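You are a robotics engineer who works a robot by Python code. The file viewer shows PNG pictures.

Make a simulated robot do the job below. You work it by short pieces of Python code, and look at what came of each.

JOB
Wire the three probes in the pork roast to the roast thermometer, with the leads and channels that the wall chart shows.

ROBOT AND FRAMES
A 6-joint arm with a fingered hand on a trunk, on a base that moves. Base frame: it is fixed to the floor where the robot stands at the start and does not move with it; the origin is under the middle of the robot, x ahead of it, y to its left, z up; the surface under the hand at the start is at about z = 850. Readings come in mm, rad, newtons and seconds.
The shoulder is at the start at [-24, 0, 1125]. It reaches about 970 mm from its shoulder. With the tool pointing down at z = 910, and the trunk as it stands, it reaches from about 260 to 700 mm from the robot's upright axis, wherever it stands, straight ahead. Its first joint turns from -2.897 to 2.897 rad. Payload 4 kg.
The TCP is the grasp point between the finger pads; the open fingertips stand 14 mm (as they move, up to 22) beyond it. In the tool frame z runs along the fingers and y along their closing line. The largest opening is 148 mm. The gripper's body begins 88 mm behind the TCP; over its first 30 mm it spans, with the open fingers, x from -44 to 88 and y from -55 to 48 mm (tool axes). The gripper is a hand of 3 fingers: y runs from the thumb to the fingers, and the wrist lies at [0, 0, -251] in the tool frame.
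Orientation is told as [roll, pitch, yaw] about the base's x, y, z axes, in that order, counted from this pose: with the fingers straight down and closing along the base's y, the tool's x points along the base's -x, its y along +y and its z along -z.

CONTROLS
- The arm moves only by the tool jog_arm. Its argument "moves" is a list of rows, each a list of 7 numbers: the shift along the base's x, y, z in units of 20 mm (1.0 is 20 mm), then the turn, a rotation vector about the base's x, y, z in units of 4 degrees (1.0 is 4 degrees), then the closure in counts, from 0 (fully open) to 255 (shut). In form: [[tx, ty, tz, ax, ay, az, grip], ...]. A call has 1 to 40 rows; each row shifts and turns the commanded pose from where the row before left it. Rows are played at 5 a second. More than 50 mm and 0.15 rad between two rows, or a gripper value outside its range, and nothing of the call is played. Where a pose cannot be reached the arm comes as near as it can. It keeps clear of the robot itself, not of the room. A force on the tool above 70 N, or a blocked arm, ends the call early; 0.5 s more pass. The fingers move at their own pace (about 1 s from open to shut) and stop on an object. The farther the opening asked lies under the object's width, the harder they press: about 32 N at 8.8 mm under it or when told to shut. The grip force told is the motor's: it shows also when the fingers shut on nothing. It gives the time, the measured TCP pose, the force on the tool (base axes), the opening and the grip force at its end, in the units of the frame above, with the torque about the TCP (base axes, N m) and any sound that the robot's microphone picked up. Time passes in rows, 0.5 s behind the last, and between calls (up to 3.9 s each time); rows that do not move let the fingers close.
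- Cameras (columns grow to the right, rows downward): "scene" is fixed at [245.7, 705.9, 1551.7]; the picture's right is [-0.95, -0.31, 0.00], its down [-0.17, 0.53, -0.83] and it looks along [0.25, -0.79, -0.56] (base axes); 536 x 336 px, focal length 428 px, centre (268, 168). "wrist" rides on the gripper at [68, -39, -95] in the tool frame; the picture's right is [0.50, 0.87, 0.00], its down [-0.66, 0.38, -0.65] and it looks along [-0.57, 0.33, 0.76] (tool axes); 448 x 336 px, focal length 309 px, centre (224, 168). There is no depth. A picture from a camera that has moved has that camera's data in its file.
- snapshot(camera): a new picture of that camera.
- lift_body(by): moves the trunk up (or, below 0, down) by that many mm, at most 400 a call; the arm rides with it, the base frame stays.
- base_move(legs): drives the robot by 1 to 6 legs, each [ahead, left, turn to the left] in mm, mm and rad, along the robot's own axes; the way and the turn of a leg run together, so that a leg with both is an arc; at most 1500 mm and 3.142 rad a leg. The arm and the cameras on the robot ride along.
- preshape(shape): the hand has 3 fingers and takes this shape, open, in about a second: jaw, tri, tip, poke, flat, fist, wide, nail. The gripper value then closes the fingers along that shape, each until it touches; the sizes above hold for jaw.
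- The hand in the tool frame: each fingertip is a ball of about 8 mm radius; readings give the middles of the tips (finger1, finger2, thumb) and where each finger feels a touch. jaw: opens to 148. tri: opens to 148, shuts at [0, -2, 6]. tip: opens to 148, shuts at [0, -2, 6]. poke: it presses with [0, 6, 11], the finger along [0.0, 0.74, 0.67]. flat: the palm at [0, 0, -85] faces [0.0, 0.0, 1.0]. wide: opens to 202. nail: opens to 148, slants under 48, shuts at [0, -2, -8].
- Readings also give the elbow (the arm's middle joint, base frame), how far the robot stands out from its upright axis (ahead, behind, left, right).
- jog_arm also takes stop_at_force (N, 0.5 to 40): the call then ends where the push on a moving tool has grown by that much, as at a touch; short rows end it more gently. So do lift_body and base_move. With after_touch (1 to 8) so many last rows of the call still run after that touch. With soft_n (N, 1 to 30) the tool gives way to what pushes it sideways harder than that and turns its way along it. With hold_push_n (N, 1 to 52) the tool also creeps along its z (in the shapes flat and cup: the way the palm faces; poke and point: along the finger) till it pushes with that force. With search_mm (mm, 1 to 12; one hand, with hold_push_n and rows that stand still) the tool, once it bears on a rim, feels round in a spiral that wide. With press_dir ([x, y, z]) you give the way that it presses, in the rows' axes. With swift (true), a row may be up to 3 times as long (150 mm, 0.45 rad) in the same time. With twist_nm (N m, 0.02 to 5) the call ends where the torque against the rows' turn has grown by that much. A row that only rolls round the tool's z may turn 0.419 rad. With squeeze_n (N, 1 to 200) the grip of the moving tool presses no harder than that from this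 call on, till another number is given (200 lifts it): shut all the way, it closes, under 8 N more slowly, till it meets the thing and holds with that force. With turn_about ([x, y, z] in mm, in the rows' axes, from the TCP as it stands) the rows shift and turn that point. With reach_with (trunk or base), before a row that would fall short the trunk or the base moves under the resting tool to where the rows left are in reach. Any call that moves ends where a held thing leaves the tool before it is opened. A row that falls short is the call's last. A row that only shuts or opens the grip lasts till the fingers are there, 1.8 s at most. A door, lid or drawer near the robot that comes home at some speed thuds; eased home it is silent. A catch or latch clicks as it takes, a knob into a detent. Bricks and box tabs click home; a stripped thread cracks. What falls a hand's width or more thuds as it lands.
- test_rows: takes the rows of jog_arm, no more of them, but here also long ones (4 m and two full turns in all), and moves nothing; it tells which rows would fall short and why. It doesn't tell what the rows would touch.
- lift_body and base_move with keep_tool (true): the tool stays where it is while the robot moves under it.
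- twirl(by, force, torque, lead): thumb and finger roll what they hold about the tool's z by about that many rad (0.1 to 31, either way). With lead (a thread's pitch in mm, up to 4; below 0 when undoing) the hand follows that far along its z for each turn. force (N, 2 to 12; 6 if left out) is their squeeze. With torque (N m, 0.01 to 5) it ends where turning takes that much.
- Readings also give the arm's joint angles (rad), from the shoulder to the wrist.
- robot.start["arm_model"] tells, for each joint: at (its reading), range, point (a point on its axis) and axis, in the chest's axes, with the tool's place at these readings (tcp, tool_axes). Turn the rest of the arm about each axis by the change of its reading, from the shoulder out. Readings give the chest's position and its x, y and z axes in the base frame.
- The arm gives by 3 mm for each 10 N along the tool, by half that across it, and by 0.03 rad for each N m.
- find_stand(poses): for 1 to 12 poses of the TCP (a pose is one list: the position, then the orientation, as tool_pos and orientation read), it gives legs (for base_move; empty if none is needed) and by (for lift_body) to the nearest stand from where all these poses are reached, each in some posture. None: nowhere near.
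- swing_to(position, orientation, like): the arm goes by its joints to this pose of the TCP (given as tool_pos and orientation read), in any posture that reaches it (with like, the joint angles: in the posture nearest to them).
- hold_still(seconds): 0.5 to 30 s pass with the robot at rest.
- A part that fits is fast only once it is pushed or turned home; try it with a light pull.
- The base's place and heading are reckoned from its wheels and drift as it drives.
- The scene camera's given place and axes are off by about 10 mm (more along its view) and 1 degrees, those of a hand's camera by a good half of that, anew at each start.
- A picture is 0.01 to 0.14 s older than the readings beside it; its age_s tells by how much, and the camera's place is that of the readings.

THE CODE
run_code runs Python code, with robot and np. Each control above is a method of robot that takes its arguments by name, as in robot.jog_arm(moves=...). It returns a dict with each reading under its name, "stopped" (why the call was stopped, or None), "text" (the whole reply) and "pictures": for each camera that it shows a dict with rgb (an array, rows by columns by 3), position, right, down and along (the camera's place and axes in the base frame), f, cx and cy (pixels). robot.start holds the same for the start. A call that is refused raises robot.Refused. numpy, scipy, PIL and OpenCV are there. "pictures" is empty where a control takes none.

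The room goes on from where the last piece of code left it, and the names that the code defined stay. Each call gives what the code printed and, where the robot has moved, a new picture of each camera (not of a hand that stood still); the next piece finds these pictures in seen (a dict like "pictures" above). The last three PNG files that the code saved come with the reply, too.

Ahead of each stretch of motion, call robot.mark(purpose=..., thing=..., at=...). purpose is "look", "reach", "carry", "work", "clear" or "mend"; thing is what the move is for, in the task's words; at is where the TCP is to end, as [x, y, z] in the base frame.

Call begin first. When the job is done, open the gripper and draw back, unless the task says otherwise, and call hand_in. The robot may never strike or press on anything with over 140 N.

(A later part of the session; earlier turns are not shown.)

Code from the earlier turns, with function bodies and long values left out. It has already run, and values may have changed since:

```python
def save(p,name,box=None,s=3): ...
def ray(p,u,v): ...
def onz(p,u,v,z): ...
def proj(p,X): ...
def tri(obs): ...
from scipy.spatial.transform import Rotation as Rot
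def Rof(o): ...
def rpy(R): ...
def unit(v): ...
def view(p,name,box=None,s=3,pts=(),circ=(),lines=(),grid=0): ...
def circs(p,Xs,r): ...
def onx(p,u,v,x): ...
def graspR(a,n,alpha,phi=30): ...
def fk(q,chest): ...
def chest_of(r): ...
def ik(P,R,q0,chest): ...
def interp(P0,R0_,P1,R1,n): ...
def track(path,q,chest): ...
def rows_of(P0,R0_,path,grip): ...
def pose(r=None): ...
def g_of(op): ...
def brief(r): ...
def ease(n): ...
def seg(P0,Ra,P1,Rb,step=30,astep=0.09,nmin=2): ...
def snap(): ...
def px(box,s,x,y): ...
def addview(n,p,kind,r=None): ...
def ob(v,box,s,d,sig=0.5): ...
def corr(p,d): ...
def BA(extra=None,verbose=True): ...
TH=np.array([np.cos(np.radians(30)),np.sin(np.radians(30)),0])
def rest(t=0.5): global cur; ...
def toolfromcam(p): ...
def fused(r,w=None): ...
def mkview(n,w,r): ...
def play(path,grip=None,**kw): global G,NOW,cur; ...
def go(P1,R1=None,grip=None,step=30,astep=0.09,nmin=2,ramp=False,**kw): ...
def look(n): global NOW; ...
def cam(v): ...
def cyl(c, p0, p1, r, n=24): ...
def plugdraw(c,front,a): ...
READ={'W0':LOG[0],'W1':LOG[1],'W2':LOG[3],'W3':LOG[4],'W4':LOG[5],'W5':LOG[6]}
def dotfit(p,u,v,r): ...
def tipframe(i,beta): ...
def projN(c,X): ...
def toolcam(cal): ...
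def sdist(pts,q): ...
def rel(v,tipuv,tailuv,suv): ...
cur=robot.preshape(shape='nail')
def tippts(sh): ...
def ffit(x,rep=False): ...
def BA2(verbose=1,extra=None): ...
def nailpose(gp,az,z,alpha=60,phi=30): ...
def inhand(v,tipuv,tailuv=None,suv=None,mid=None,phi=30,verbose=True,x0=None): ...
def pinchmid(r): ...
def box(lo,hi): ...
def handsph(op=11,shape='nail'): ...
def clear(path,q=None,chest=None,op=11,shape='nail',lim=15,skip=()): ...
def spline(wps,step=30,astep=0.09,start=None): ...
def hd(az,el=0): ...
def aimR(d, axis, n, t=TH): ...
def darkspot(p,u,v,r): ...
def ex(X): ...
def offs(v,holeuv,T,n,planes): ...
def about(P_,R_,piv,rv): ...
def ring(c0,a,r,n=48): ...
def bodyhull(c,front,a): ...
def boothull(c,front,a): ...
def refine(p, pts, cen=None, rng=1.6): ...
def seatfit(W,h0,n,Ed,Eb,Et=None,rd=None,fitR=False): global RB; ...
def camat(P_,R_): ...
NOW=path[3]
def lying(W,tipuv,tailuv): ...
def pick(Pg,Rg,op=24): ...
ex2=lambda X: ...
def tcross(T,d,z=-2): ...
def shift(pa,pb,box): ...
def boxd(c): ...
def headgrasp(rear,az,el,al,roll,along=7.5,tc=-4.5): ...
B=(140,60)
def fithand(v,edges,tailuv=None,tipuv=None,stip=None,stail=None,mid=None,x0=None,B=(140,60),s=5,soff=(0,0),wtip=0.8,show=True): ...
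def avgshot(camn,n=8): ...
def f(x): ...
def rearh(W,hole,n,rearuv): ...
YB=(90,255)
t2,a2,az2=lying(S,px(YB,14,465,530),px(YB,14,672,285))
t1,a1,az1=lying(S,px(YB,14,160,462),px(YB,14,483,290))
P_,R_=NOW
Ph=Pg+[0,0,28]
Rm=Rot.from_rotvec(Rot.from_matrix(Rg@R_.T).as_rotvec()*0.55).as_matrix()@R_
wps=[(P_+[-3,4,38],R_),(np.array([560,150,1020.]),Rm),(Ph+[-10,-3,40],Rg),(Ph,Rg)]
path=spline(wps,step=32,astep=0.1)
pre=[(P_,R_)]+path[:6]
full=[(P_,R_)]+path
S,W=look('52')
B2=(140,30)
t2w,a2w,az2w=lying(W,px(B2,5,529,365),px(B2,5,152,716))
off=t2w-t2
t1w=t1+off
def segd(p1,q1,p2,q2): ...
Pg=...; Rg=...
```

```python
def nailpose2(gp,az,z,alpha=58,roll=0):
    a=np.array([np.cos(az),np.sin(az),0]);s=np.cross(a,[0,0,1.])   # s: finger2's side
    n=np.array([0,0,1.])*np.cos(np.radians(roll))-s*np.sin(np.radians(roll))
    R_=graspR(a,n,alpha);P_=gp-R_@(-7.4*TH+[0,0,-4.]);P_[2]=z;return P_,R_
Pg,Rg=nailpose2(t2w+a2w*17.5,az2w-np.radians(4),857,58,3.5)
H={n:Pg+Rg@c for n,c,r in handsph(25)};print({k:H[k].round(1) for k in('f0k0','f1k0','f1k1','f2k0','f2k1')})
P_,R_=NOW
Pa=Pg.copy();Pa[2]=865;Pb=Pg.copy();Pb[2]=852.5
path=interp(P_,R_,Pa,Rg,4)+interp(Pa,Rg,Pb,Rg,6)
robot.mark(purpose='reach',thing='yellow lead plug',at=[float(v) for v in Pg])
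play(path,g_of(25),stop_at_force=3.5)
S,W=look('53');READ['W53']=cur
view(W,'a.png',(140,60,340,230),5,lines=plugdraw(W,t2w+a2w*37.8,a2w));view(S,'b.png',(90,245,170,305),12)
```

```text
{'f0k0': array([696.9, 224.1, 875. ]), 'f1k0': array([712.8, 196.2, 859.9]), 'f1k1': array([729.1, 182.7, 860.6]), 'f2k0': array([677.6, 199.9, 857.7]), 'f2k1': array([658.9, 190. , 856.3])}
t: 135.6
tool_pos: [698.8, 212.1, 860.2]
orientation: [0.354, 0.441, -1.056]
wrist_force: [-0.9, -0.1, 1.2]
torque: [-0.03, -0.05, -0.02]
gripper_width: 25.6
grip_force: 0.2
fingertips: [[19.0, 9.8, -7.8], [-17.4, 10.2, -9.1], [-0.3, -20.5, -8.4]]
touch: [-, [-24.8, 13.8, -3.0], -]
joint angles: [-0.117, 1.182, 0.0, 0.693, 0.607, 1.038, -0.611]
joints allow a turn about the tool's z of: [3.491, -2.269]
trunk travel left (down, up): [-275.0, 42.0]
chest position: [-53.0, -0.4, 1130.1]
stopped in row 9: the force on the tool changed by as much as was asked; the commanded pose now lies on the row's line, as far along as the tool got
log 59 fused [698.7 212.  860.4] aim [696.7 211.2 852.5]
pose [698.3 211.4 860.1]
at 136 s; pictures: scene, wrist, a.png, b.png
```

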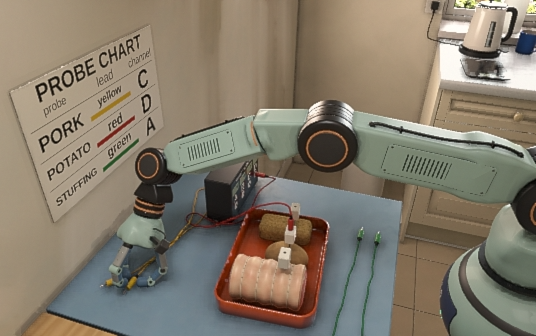

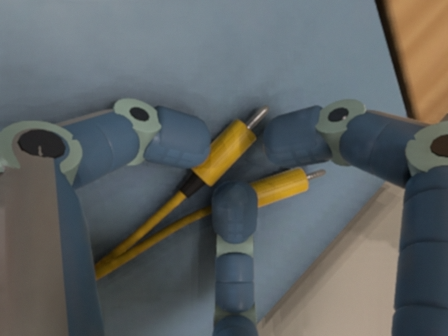

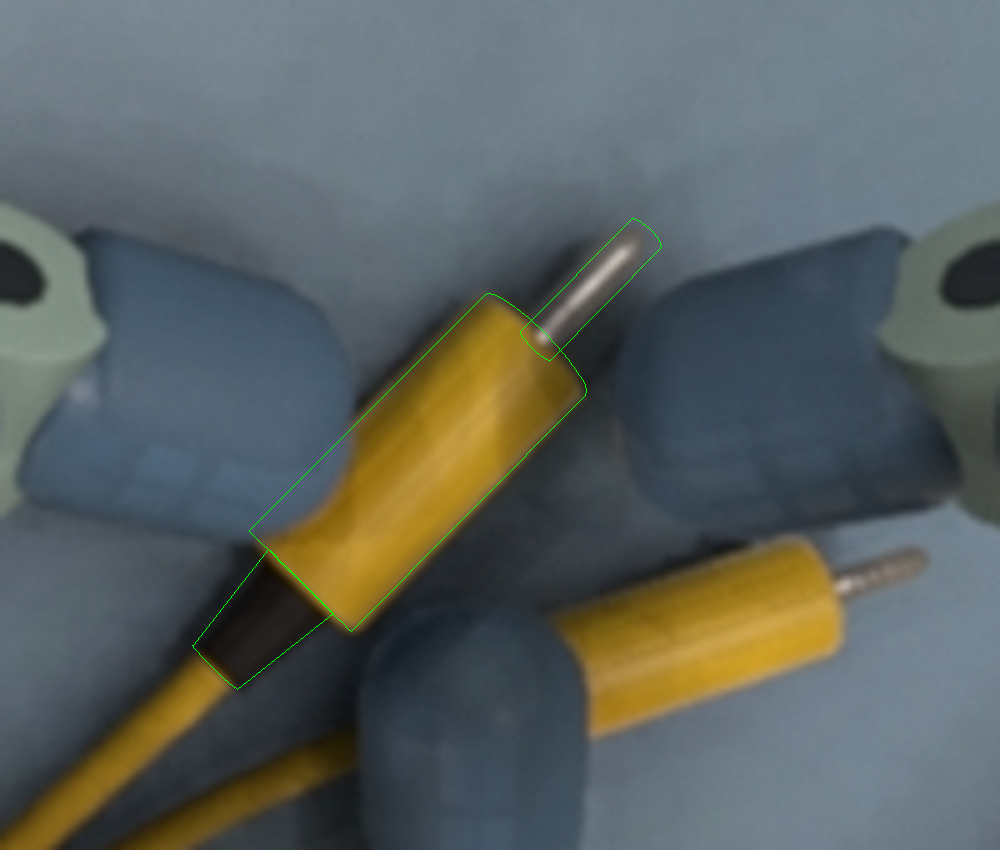

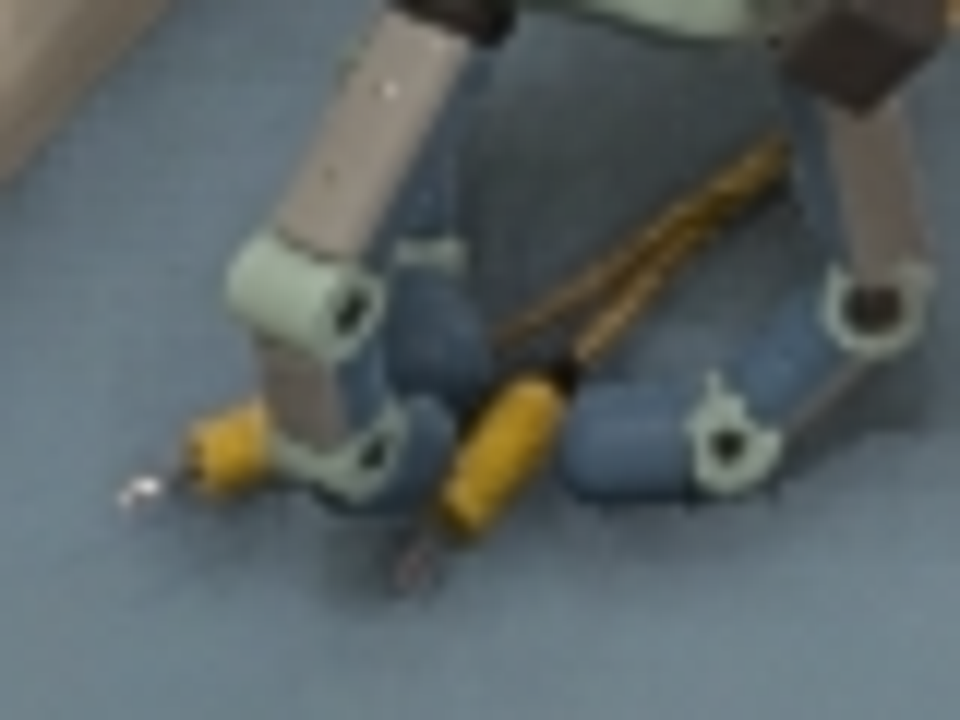

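```python
P_,R_=NOW
print('touch at',P_+R_@np.array(cur['touch'][1]))
Pc=np.array([Pg[0]-0.3,Pg[1]-0.3,0])
zs=[857.5,855.6,855.0,854.4,853.8,853.0,852.6,852.6,852.6]
ops=[25,25,21.5,18,14.5,0,0,0,0]
path=[(Pc+[0,0,z],Rg) for z in zs]
robot.mark(purpose='reach',thing='yellow lead plug',at=[float(v) for v in Pg])
play(path,[g_of(o) for o in ops],squeeze_n=5)
S,W=look('54');READ['W54']=cur
P_,R_=NOW
for k,fp in enumerate(cur['fingertips']): print(k,(P_+R_@np.array(fp)).round(1))
view(W,'a.png',(140,60,340,230),5,lines=plugdraw(W,t2w+a2w*37.8,a2w));view(S,'b.png',(90,245,170,305),12)
```

```text
touch at [721.291 194.954 856.389]
t: 137.9
tool_pos: [691.4, 211.2, 856.5]
orientation: [0.352, 0.441, -1.056]
wrist_force: [-3.3, -1.7, 10.0]
mean force: [-4.04, -0.75, 9.94]
torque: [-0.18, 0.3, -0.05]
gripper_width: 13.8
grip_force: 5.1
fingertips: [[10.9, 5.5, -10.9], [-10.6, 9.1, -9.8], [-0.5, -14.6, -9.3]]
touch: [-, [-8.4, 1.8, -2.5], [-3.8, -37.4, -7.3]]
joint angles: [-0.117, 1.168, 0.0, 0.733, 0.614, 1.016, -0.625]
joints allow a turn about the tool's z of: [3.665, -2.269]
trunk travel left (down, up): [-275.0, 42.0]
chest position: [-55.1, -0.2, 1128.9]
log 60 fused [692.3 211.3 856.5] aim [696.4 210.9 852.6]
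pose [692.5 210.8 856.3]
0 [691.4 215.6 871.9]
1 [704.3 200.4 862.9]
2 [678.8 200.7 859.4]
at 138 s; pictures: scene, wrist, a.png, b.png
```

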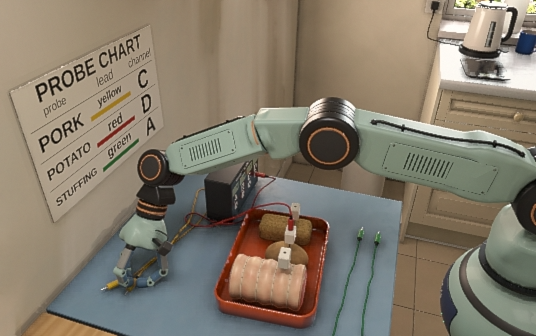

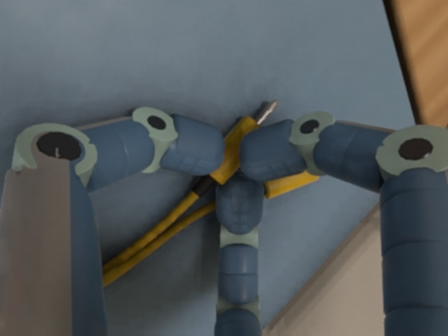

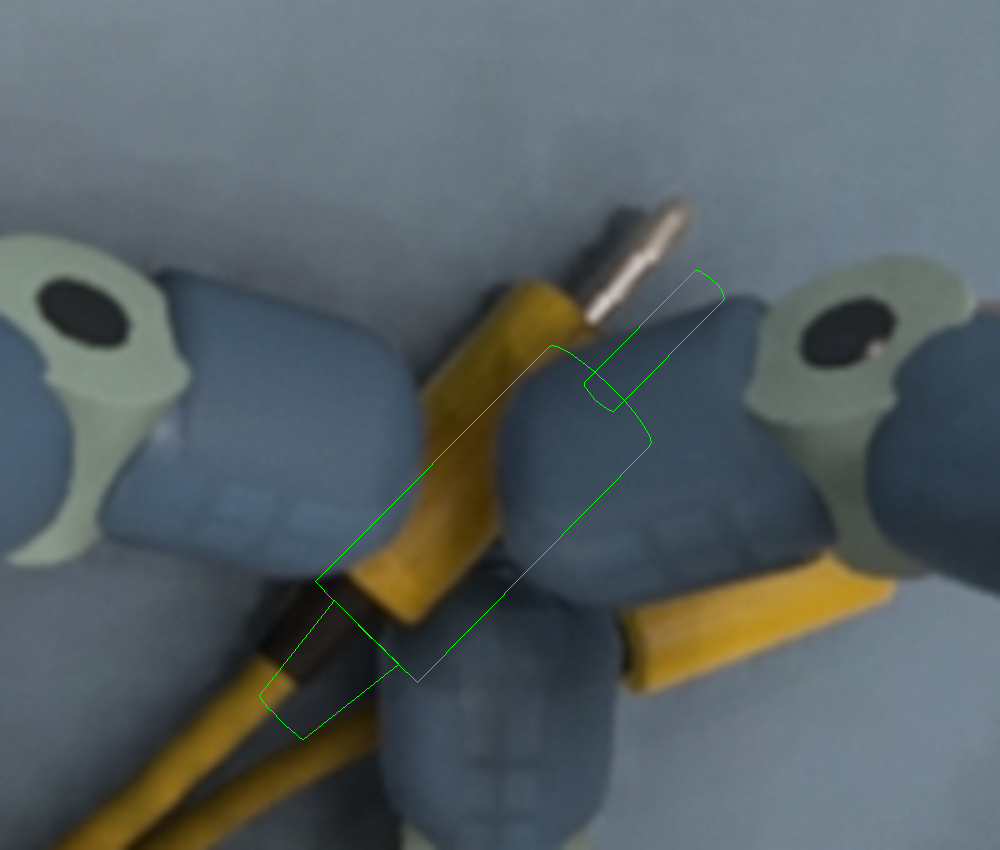

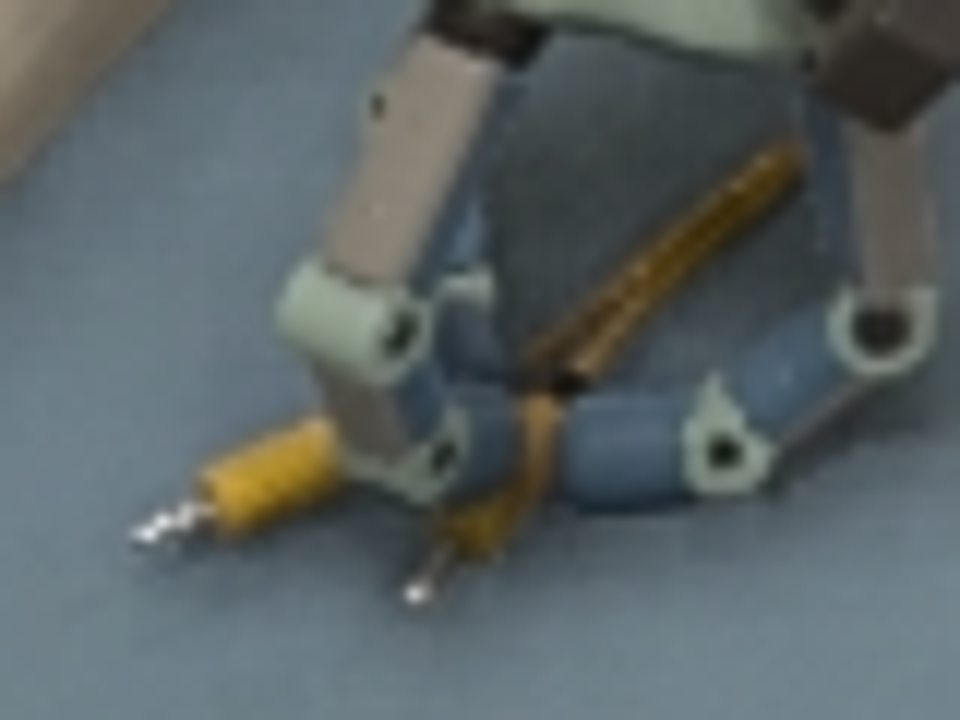

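```python
def playc(start,path,grip=None,**kw):
    global NOW
    NOW=start;return play(path,grip,**kw)
CMD=(np.array([694.8,210.7,852.6]),Rg)
gp=np.array([673.5,204.5,855.5])
Pn,Rn=nailpose2(gp,np.radians(86),858,56,0)
print(Pn)
Pu=CMD[0]+[0,0,7.5]
path=[(CMD[0]+[0,0,4],Rg),(Pu,Rg)]+interp(Pu,Rg,np.array([Pn[0],Pn[1]-1.5,861.]),Rn,4)+[(np.array([Pn[0],Pn[1]-1.5,858.5]),Rn)]*3
robot.mark(purpose='mend',thing='yellow lead plug',at=[float(v) for v in Pn])
playc(CMD,path,[255]*8+[g_of(19)],squeeze_n=5)
S,W=look('55');READ['W55']=cur
P_,R_=NOW
for k,fp in enumerate(cur['fingertips']): print(k,(P_+R_@np.array(fp)).round(1))
view(W,'a.png',(140,60,340,230),5);view(S,'b.png',(90,245,170,305),12)
```

```text
[674.084 212.851 858.   ]
t: 140.6
tool_pos: [673.3, 213.9, 859.4]
orientation: [0.332, 0.503, -1.028]
wrist_force: [-0.3, 1.6, 3.5]
mean force: [-0.15, 0.51, 1.67]
torque: [-0.05, -0.07, 0.07]
gripper_width: 19.0
grip_force: 0.2
fingertips: [[15.0, 9.1, -7.8], [-15.0, 9.6, -8.7], [-0.3, -16.9, -8.5]]
joint angles: [-0.106, 1.148, 0.0, 0.78, 0.661, 1.065, -0.677]
joints allow a turn about the tool's z of: [3.665, -2.269]
trunk travel left (down, up): [-275.0, 42.0]
chest position: [-55.1, -0.4, 1129.7]
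log 61 fused [674.  213.3 859.7] aim [674.1 211.4 858.5]
pose [674.1 213.1 859.4]
0 [675.1 223.2 875.7]
1 [689.1 200.4 862.2]
2 [658.8 202.1 861.5]
at 141 s; pictures: scene, wrist, a.png, b.png
```

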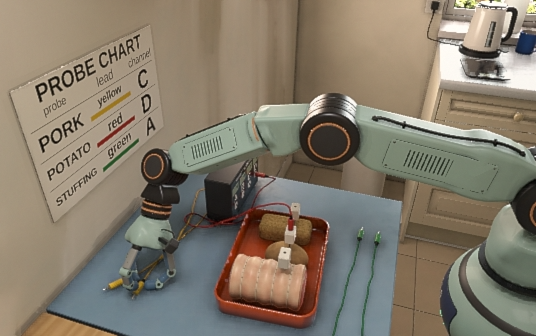

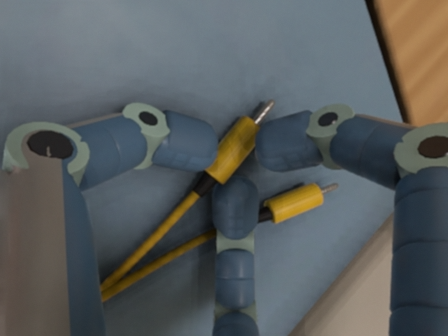

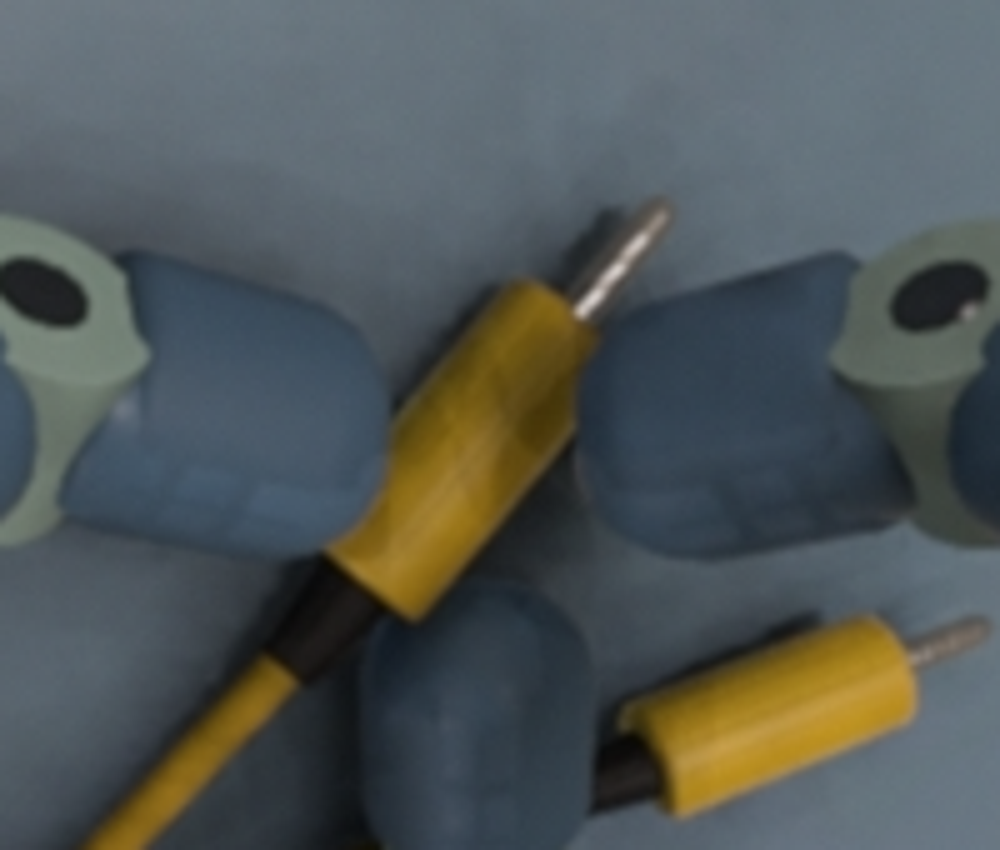

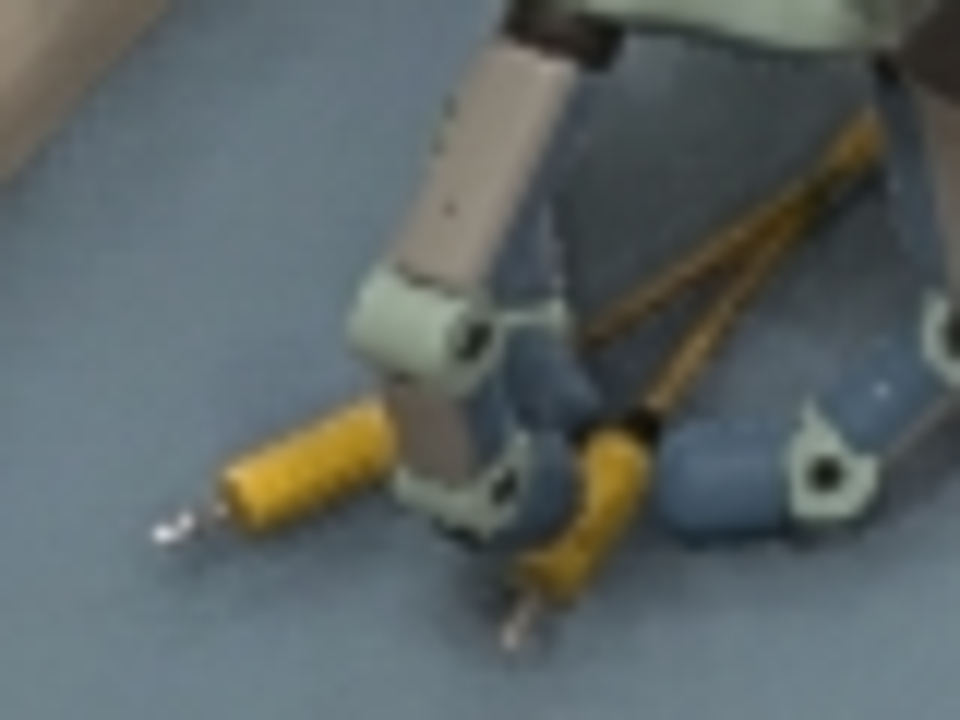

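```python
t2w,a2w,az2w=lying(W,px(B,5,668,204),px(B,5,283,668))
t1w,a1w,az1w=lying(W,px(B,5,991,626),px(B,5,572,789))
for q in [(205,242),(180,249),(150,267)]: print(onz(W,*q,851.5).round(1))
print(onz(S,*px((90,245),12,600,340),852),onz(S,*px((90,245),12,700,275),851.5))
for al in (56,58):
  Pg,Rg=nailpose2(t2w+a2w*18,az2w,856.5,al,0)
  for op in (19,12):
    H={n:Pg+Rg@c for n,c,r in handsph(op)}
    print(al,op,Pg.round(1),H['f1k0'].round(1),H['f1k1'].round(1),'top',H['f0k0'].round(1))
view(W,'a.png',(90,80,350,310),4)
```

```text
tail [675.7 190.9 855.5] az 94.7 len 51.2
tail [712.5 203.4 855.5] az 55.6 len 56.7
[701.4 176.5 851.5]
[693.1 167.1 851.5]
[687.5 153.3 851.5]
[696.102 177.87  852.   ] [687.94 158.08 851.5 ]
56 19 [673.5 217.2 856.5] [689.6 206.5 858.7] [708.1 196.2 858. ] top [672.8 226.9 873.3]
56 12 [673.5 217.2 856.5] [686.5 207.7 859.6] [705.  197.4 858.9] top [673.  224.  871.4]
58 19 [673.5 217.2 856.5] [689.6 206.6 859.1] [708.1 196.2 858.8] top [672.7 227.5 873. ]
58 12 [673.5 217.2 856.5] [686.5 207.8 860. ] [705.  197.5 859.7] top [672.9 224.6 871.1]
at 141 s; pictures: a.png
```

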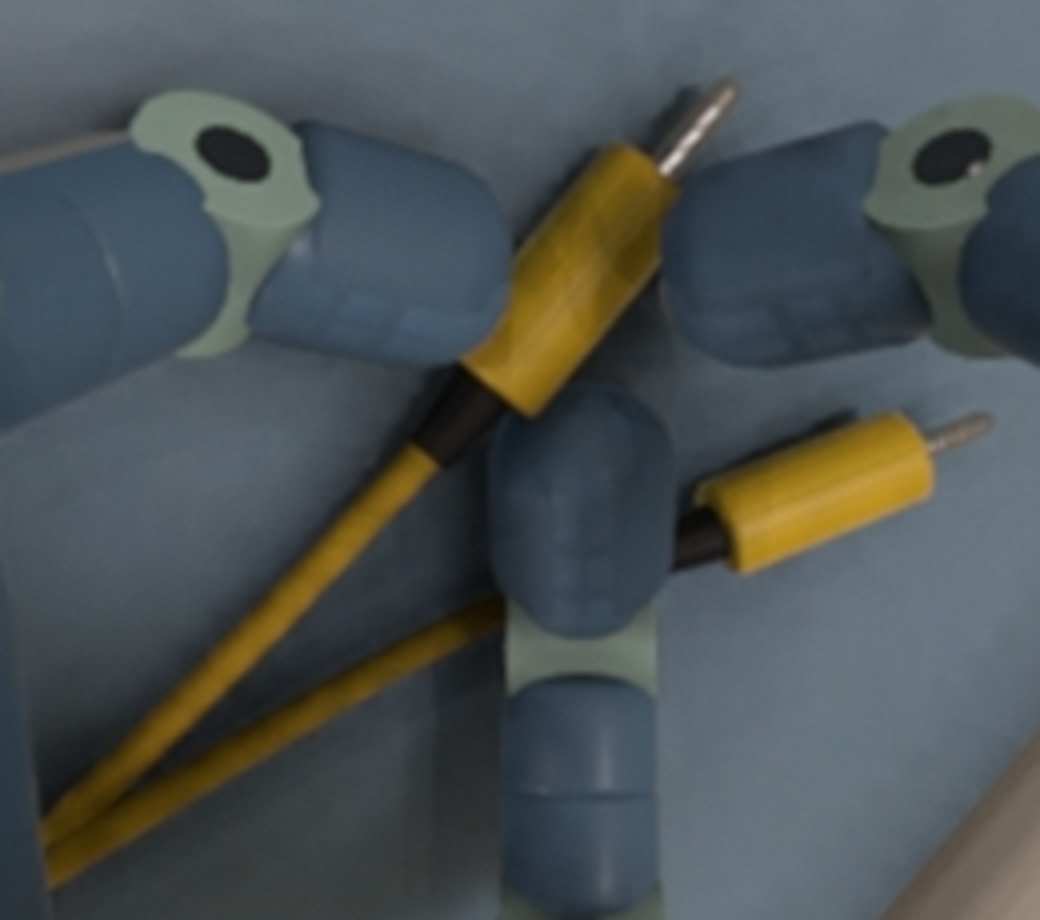

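```python
r=rest(1.0);print(r['mean force'],r.get('touch'),r['torque'])
P_,R_=NOW
H={n:P_+R_@c for n,c,r in handsph(19)};print({k:H[k].round(1) for k in('f0k0','f1k0','f1k1','f2k0','f2k1')})
Sa=dict(S);Sa['rgb']=np.clip(avgshot('scene')*1.3,0,255).astype(np.uint8)
ln=[]
for z in (851.3,853,855):
    pts=[onz(W,*q,z) for q in [(212,231.5),(190,242),(170,252),(140,270)]];print(z,np.round(pts,1).tolist());ln.append([proj(S,p) for p in pts])
tip1=tri([(W,*px(B,5,989,627)),(S,*px((90,245),12,160,535))]);print(tip1)
print('rear',onz(W,*px(B,5,660,762),855.5))
view(Sa,'b.png',(125,250,170,290),22,lines=ln)
```

```text
[-1.22, 1.36, 3.2] None [-0.05, -0.1, -0.02]
{'f0k0': array([674.7, 222.8, 876.3]), 'f1k0': array([688.4, 200.1, 861.7]), 'f1k1': array([705.2, 187.1, 861.1]), 'f2k0': array([658.2, 202.2, 861.5]), 'f2k1': array([639.8, 191.6, 860.6])}
851.3 [[700.3, 182.4, 851.3], [694.8, 172.3, 851.3], [690.2, 163.5, 851.3], [684.8, 149.9, 851.3]]
853 [[698.8, 182.5, 853.0], [693.3, 172.6, 853.0], [688.8, 163.9, 853.0], [683.5, 150.6, 853.0]]
855 [[697.0, 182.7, 855.0], [691.6, 173.0, 855.0], [687.2, 164.5, 855.0], [682.0, 151.4, 855.0]]
(array([737.376, 245.512, 859.396]), [array([ 0. , -0.1]), array([-0., -0.])])
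rear [717.518 209.271 855.5  ]
at 142 s; pictures: scene, wrist, b.png
```

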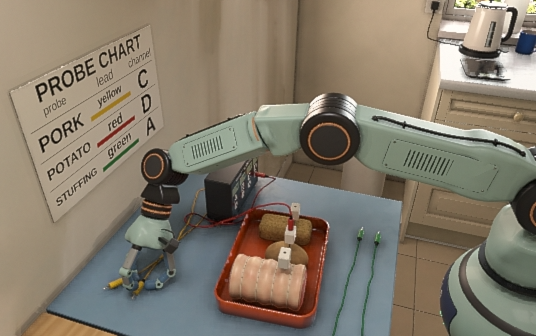

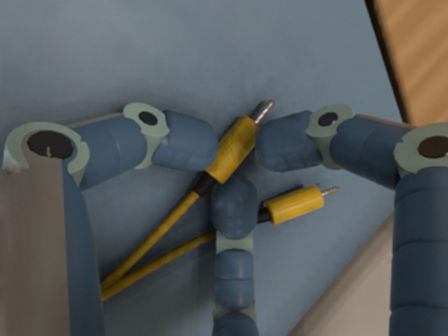

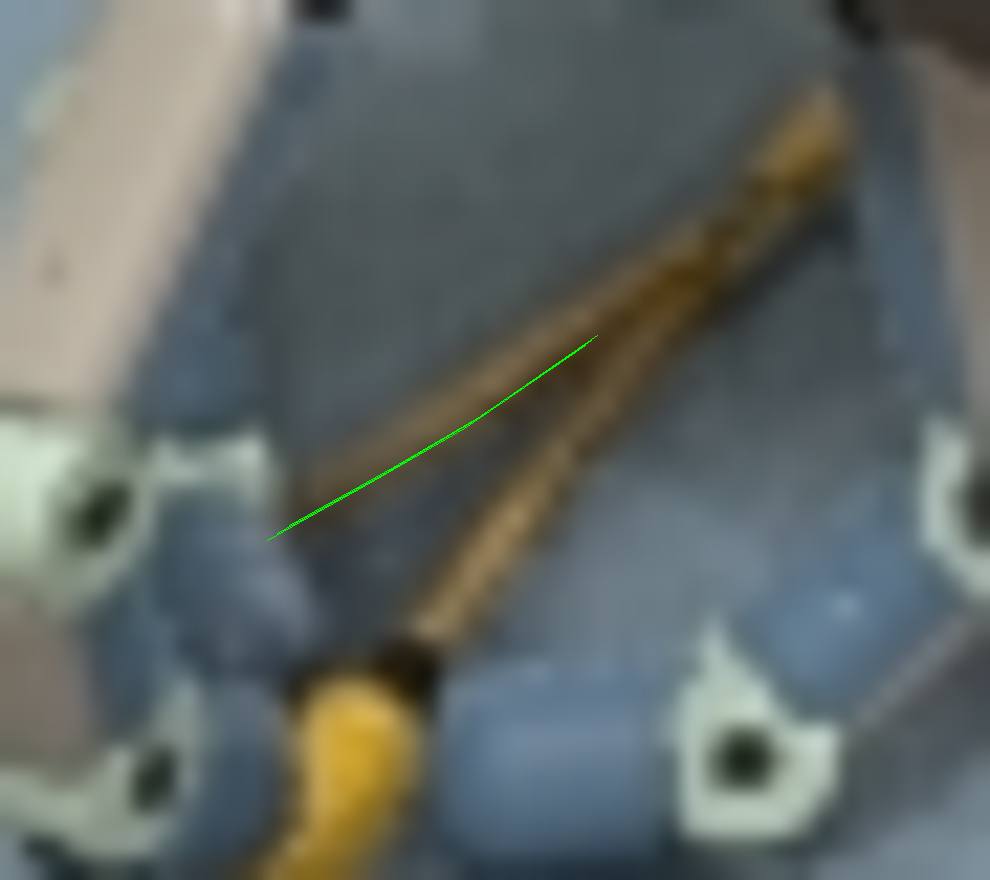

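```python
Pg,Rg=nailpose2(t2w+a2w*18.3,np.radians(89),857,59,2.5)
print(Pg)
P_,R_=NOW
CMD=(P_-[0,0,1.0],R_)
path=[(P_+[0,0.5,1.8],R_)]+interp(P_+[0,0.5,1.8],R_,np.r_[Pg[:2],860.5],Rg,2)+[(np.r_[Pg[:2],z],Rg) for z in (858.3,856.3)]
robot.mark(purpose='mend',thing='yellow lead plug',at=[float(v) for v in Pg])
playc(CMD,path,g_of(19))
CMD=path[-1]
S,W=look('56');READ['W56']=cur
P_,R_=NOW
for k,fp in enumerate(cur['fingertips']): print(k,(P_+R_@np.array(fp)).round(1))
view(W,'a.png',(140,60,340,230),5,lines=plugdraw(W,t2w+a2w*37.8,a2w));view(S,'b.png',(90,245,170,305),12)
```

```text
[674.333 217.546 857.   ]
t: 143.0
tool_pos: [674.3, 216.9, 857.9]
orientation: [0.326, 0.434, -0.981]
wrist_force: [0.8, -1.6, 4.2]
torque: [-0.12, -0.06, -0.05]
gripper_width: 19.8
grip_force: 0.0
fingertips: [[15.0, 9.1, -7.8], [-16.2, 8.4, -8.1], [-0.3, -16.9, -8.5]]
touch: [-, -, [-3.2, -41.1, -7.1]]
joint angles: [-0.129, 1.143, 0.0, 0.775, 0.595, 1.052, -0.681]
joints allow a turn about the tool's z of: [3.665, -2.269]
trunk travel left (down, up): [-275.0, 42.0]
chest position: [-55.1, -0.7, 1129.8]
log 63 fused [673.9 216.8 858.2] aim [674.3 217.5 856.3]
pose [674.  216.7 857.6]
0 [674.  227.8 873.3]
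1 [689.1 203.8 860.2]
2 [659.2 205.1 859.9]
at 143 s; pictures: scene, wrist, a.png, b.png
```

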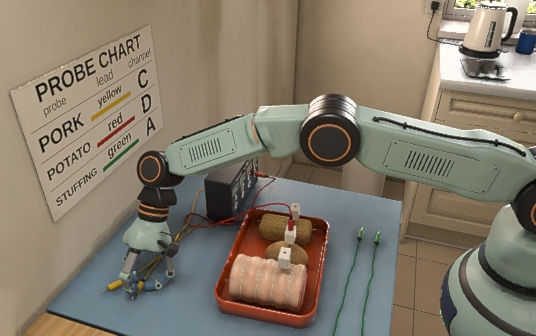

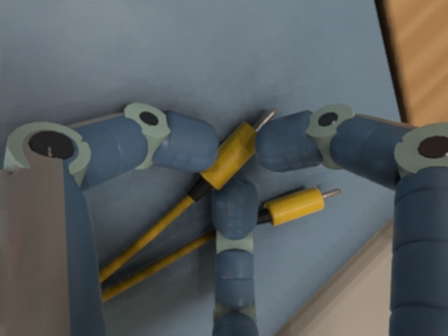

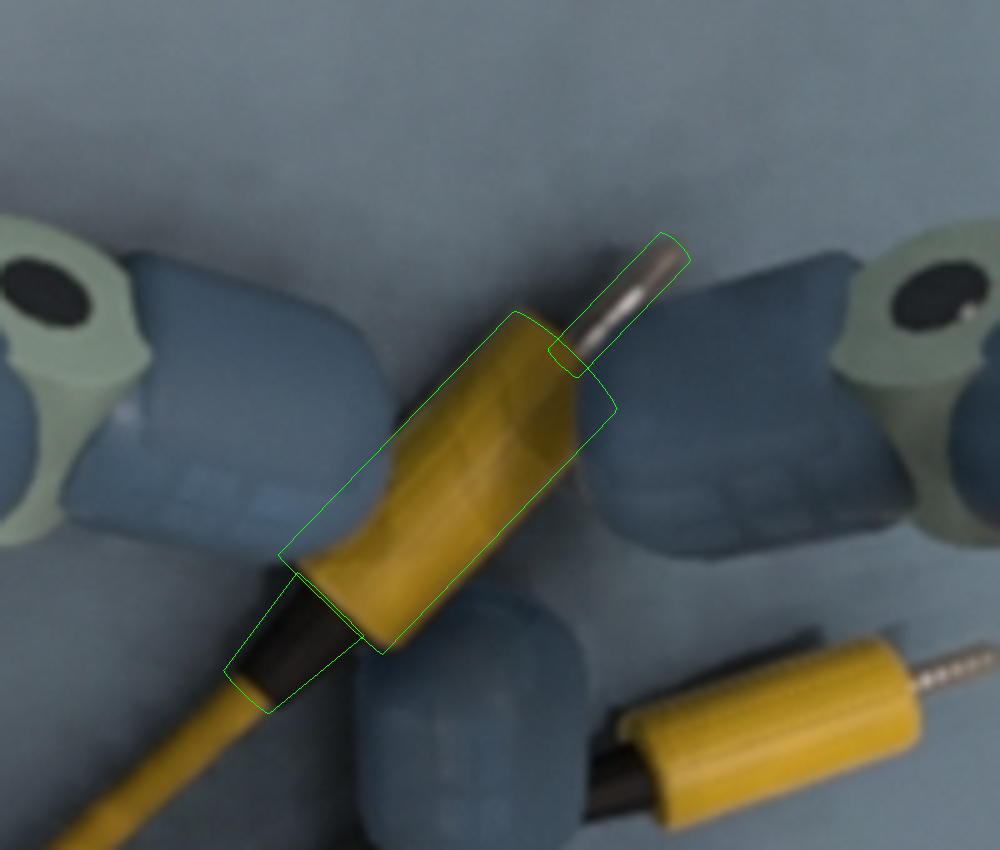

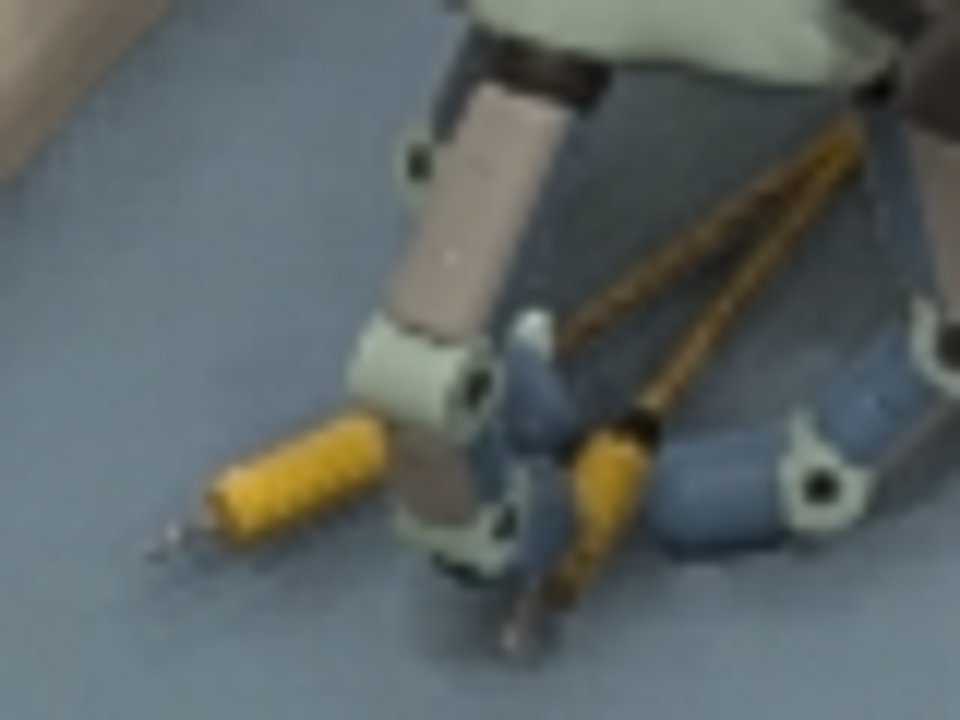

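```python
Pc,Rg=CMD
path=[(np.r_[Pc[0]+0.2,Pc[1]+dy,z],Rg) for dy,z in ((0.8,855.8),(1.4,855.2),(1.4,854.8),(1.4,854.8),(1.4,854.8))]
robot.mark(purpose='mend',thing='yellow lead plug',at=[float(v) for v in Pg])
playc(CMD,path,[g_of(15.5),255,255,255,255],squeeze_n=6)
CMD=path[-1]
S,W=look('57');READ['W57']=cur
P_,R_=NOW
for k,fp in enumerate(cur['fingertips']): print(k,(P_+R_@np.array(fp)).round(1))
view(W,'a.png',(140,60,340,230),5,lines=plugdraw(W,t2w+a2w*37.8,a2w))
```

```text
t: 144.7
tool_pos: [673.4, 219.4, 855.8]
orientation: [0.325, 0.438, -0.982]
wrist_force: [-0.2, -0.5, 4.0]
mean force: [-0.54, -0.39, 3.86]
torque: [-0.06, 0.07, -0.02]
gripper_width: 12.8
grip_force: 5.9
fingertips: [[9.6, 5.3, -11.3], [-10.9, 8.3, -9.2], [-0.3, -14.0, -8.8]]
touch: [[4.2, 1.1, -4.4], [-7.3, 2.1, -3.0], [-5.1, -9.2, -2.6]]
joint angles: [-0.131, 1.147, 0.0, 0.771, 0.593, 1.054, -0.677]
joints allow a turn about the tool's z of: [3.665, -2.269]
trunk travel left (down, up): [-275.0, 42.0]
chest position: [-55.1, -0.6, 1129.7]
log 64 fused [673.1 218.8 856.2] aim [674.5 218.9 854.8]
pose [673.  218.6 856.1]
0 [672.3 222.2 871.4]
1 [685.3 209.1 861.8]
2 [660.7 208.1 859.5]
at 145 s; pictures: scene, wrist, a.png
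```

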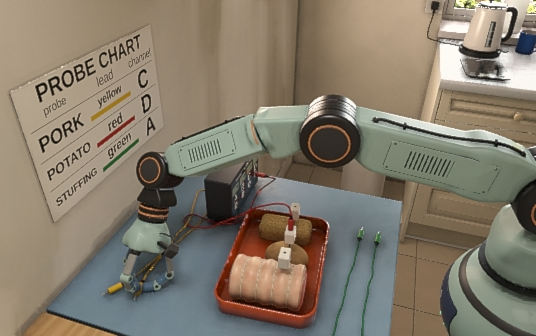

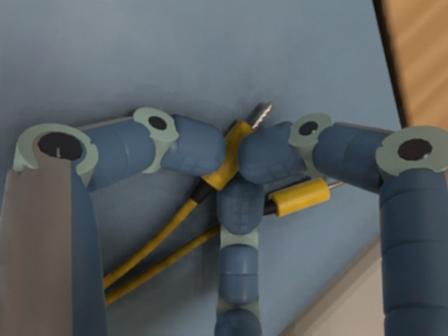

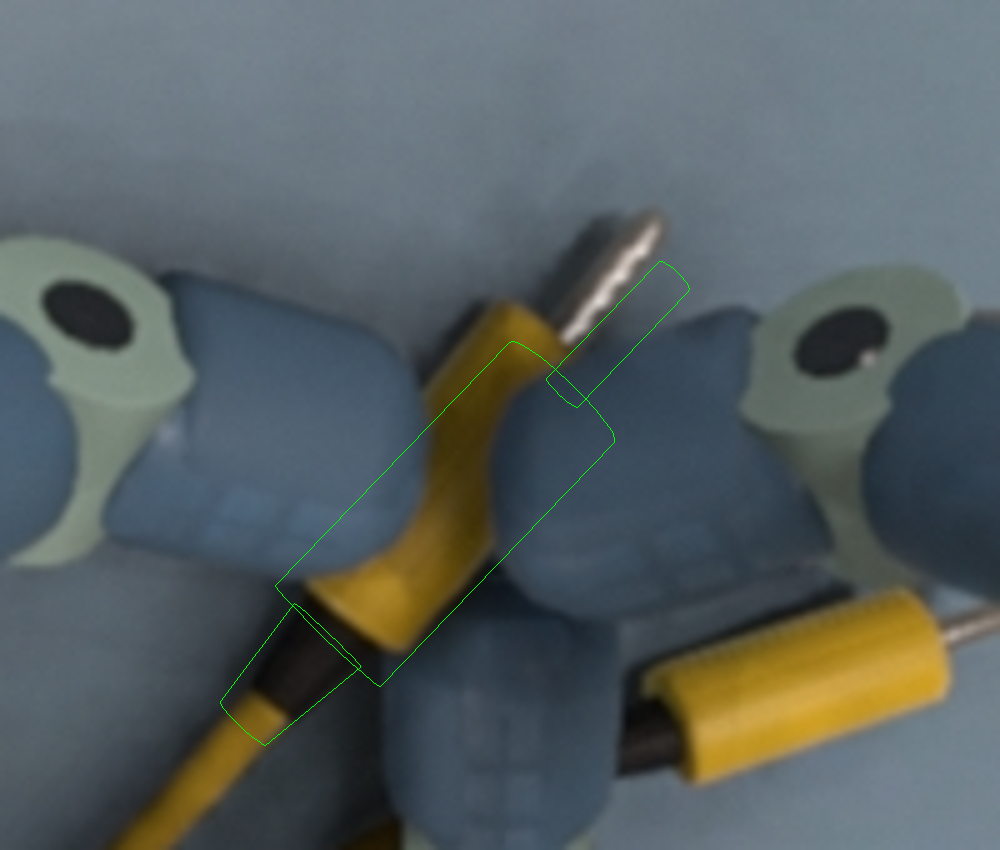

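```python
Pc,Rg=CMD
P1=Pc+[-3,-4,19]
robot.mark(purpose='carry',thing='yellow lead plug',at=[float(v) for v in P1])
playc(CMD,[(Pc+[0,0,3],Rg),(Pc+[0,0,7],Rg),(Pc+[-1,-1.5,13],Rg),(P1,Rg)],255,squeeze_n=7)
CMD=(P1,Rg)
print('--- firm')
playc(CMD,[CMD]*2,255,squeeze_n=13)
S,W=look('58');READ['W58']=cur
view(W,'a.png',(140,60,340,230),5);view(S,'b.png',(90,245,170,305),12)
```

```text
t: 146.0
tool_pos: [671.5, 214.9, 872.6]
orientation: [0.325, 0.439, -0.982]
wrist_force: [0.1, 0.7, 0.0]
torque: [0.0, 0.03, -0.03]
gripper_width: 9.3
grip_force: 4.7
fingertips: [[8.0, 4.4, -11.2], [-10.3, 9.6, -8.4], [0.1, -14.2, -7.6]]
touch: [[3.3, 0.8, -3.2], [-7.3, 2.2, -2.1], [-3.9, -8.0, -1.3]]
joint angles: [-0.127, 1.108, 0.0, 0.801, 0.595, 1.061, -0.677]
joints allow a turn about the tool's z of: [3.665, -2.269]
trunk travel left (down, up): [-275.0, 42.0]
chest position: [-54.7, -0.5, 1129.7]
log 65 fused [671.9 215.3 873.3] aim [671.5 214.9 873.8]
--- firm
t: 146.8
tool_pos: [671.4, 215.0, 872.7]
orientation: [0.325, 0.439, -0.98]
wrist_force: [0.5, 0.5, 0.2]
mean force: [0.23, -0.37, -0.36]
torque: [0.01, -0.04, -0.01]
gripper_width: 7.9
grip_force: 8.8
fingertips: [[5.7, 3.0, -13.2], [-9.8, 8.8, -7.6], [0.1, -12.7, -6.9]]
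touch: [[-0.8, -0.9, -7.5], [-7.5, 2.4, -0.6], [-3.9, -7.8, -0.5]]
joint angles: [-0.127, 1.11, 0.0, 0.801, 0.595, 1.061, -0.677]
joints allow a turn about the tool's z of: [3.665, -2.269]
trunk travel left (down, up): [-275.0, 42.0]
chest position: [-54.7, -0.5, 1129.7]
log 66 fused [671.6 215.3 872.7] aim [671.5 214.9 873.8]
pose [671.8 215.6 872.4]
at 147 s; pictures: scene, wrist, a.png, b.png
```

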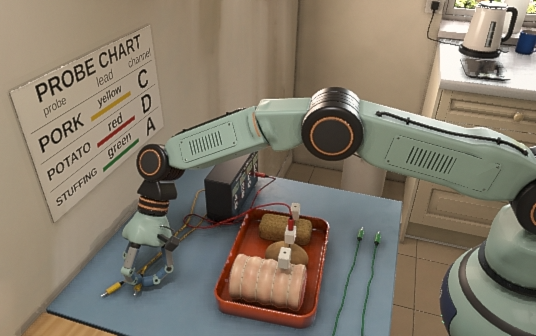

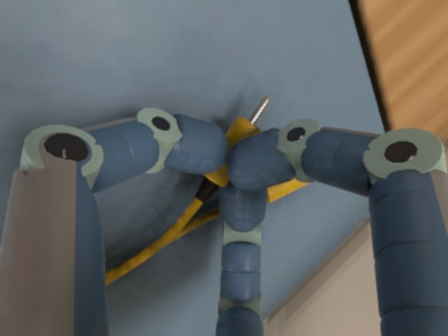

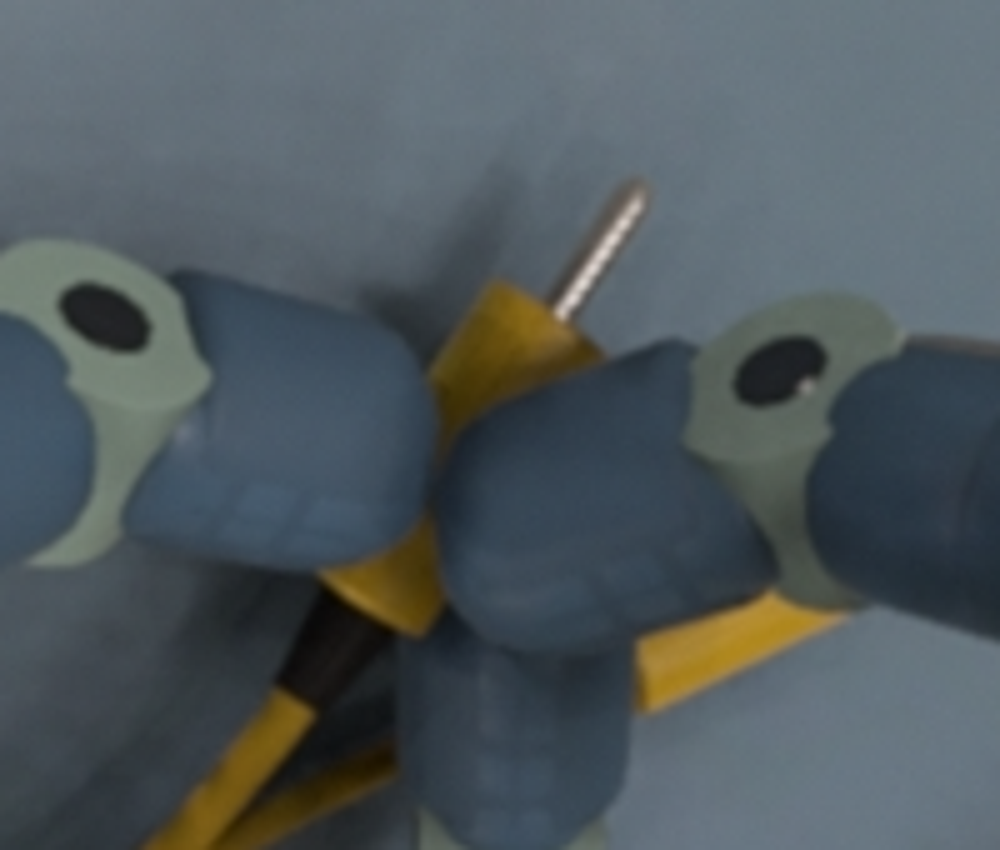

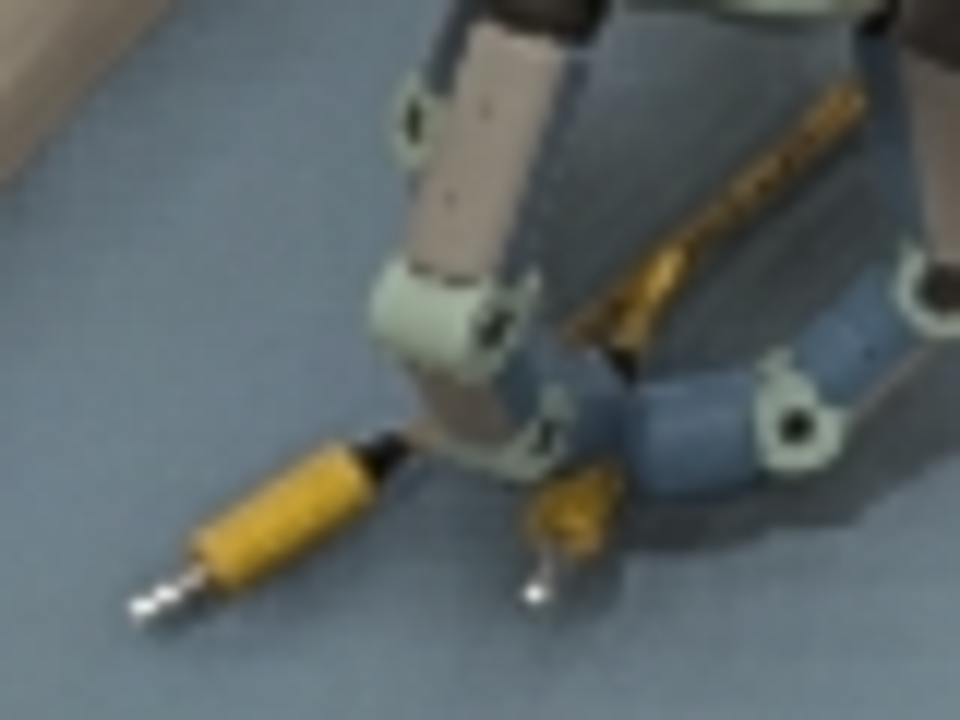

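```python
Pc,Rg=CMD
Pn,Rn=nailpose2(np.array([636,203,855.5]),np.radians(88),859,60,0)
path=seg(Pc,Rg,np.r_[Pn[:2],871.],Rn,step=14)+[(np.r_[Pn[:2],z],Rn) for z in (867,863,860,859,859)]
robot.mark(purpose='mend',thing='yellow lead plug',at=[float(v) for v in Pn])
playc(CMD,path,[255]*(len(path)-1)+[g_of(23)],squeeze_n=4)
CMD=path[-1]
S,W=look('59');READ['W59']=cur
P_,R_=NOW
for k,fp in enumerate(cur['fingertips']): print(k,(P_+R_@np.array(fp)).round(1))
view(W,'a.png',(140,60,340,230),5);view(S,'b.png',(90,235,190,310),10)
```

```text
t: 149.4
tool_pos: [635.4, 210.8, 859.9]
orientation: [0.276, 0.449, -1.015]
wrist_force: [0.2, -0.1, 0.0]
torque: [0.01, 0.0, 0.01]
gripper_width: 21.9
grip_force: 0.1
fingertips: [[15.5, 9.6, -8.7], [-16.8, 10.4, -7.5], [0.6, -20.3, -8.1]]
joint angles: [-0.129, 1.023, 0.0, 1.026, 0.614, 0.976, -0.721]
joints allow a turn about the tool's z of: [3.665, -2.269]
trunk travel left (down, up): [-275.0, 42.0]
chest position: [-54.8, -0.5, 1129.7]
log 67 fused [634.9 210.2 859. ] aim [636.3 211.4 859. ]
pose [635.5 210.1 858.4]
0 [636.5 221.5 875. ]
1 [652.5 197.8 860.1]
2 [617.2 198.2 860.7]
at 149 s; pictures: scene, wrist, a.png, b.png
```

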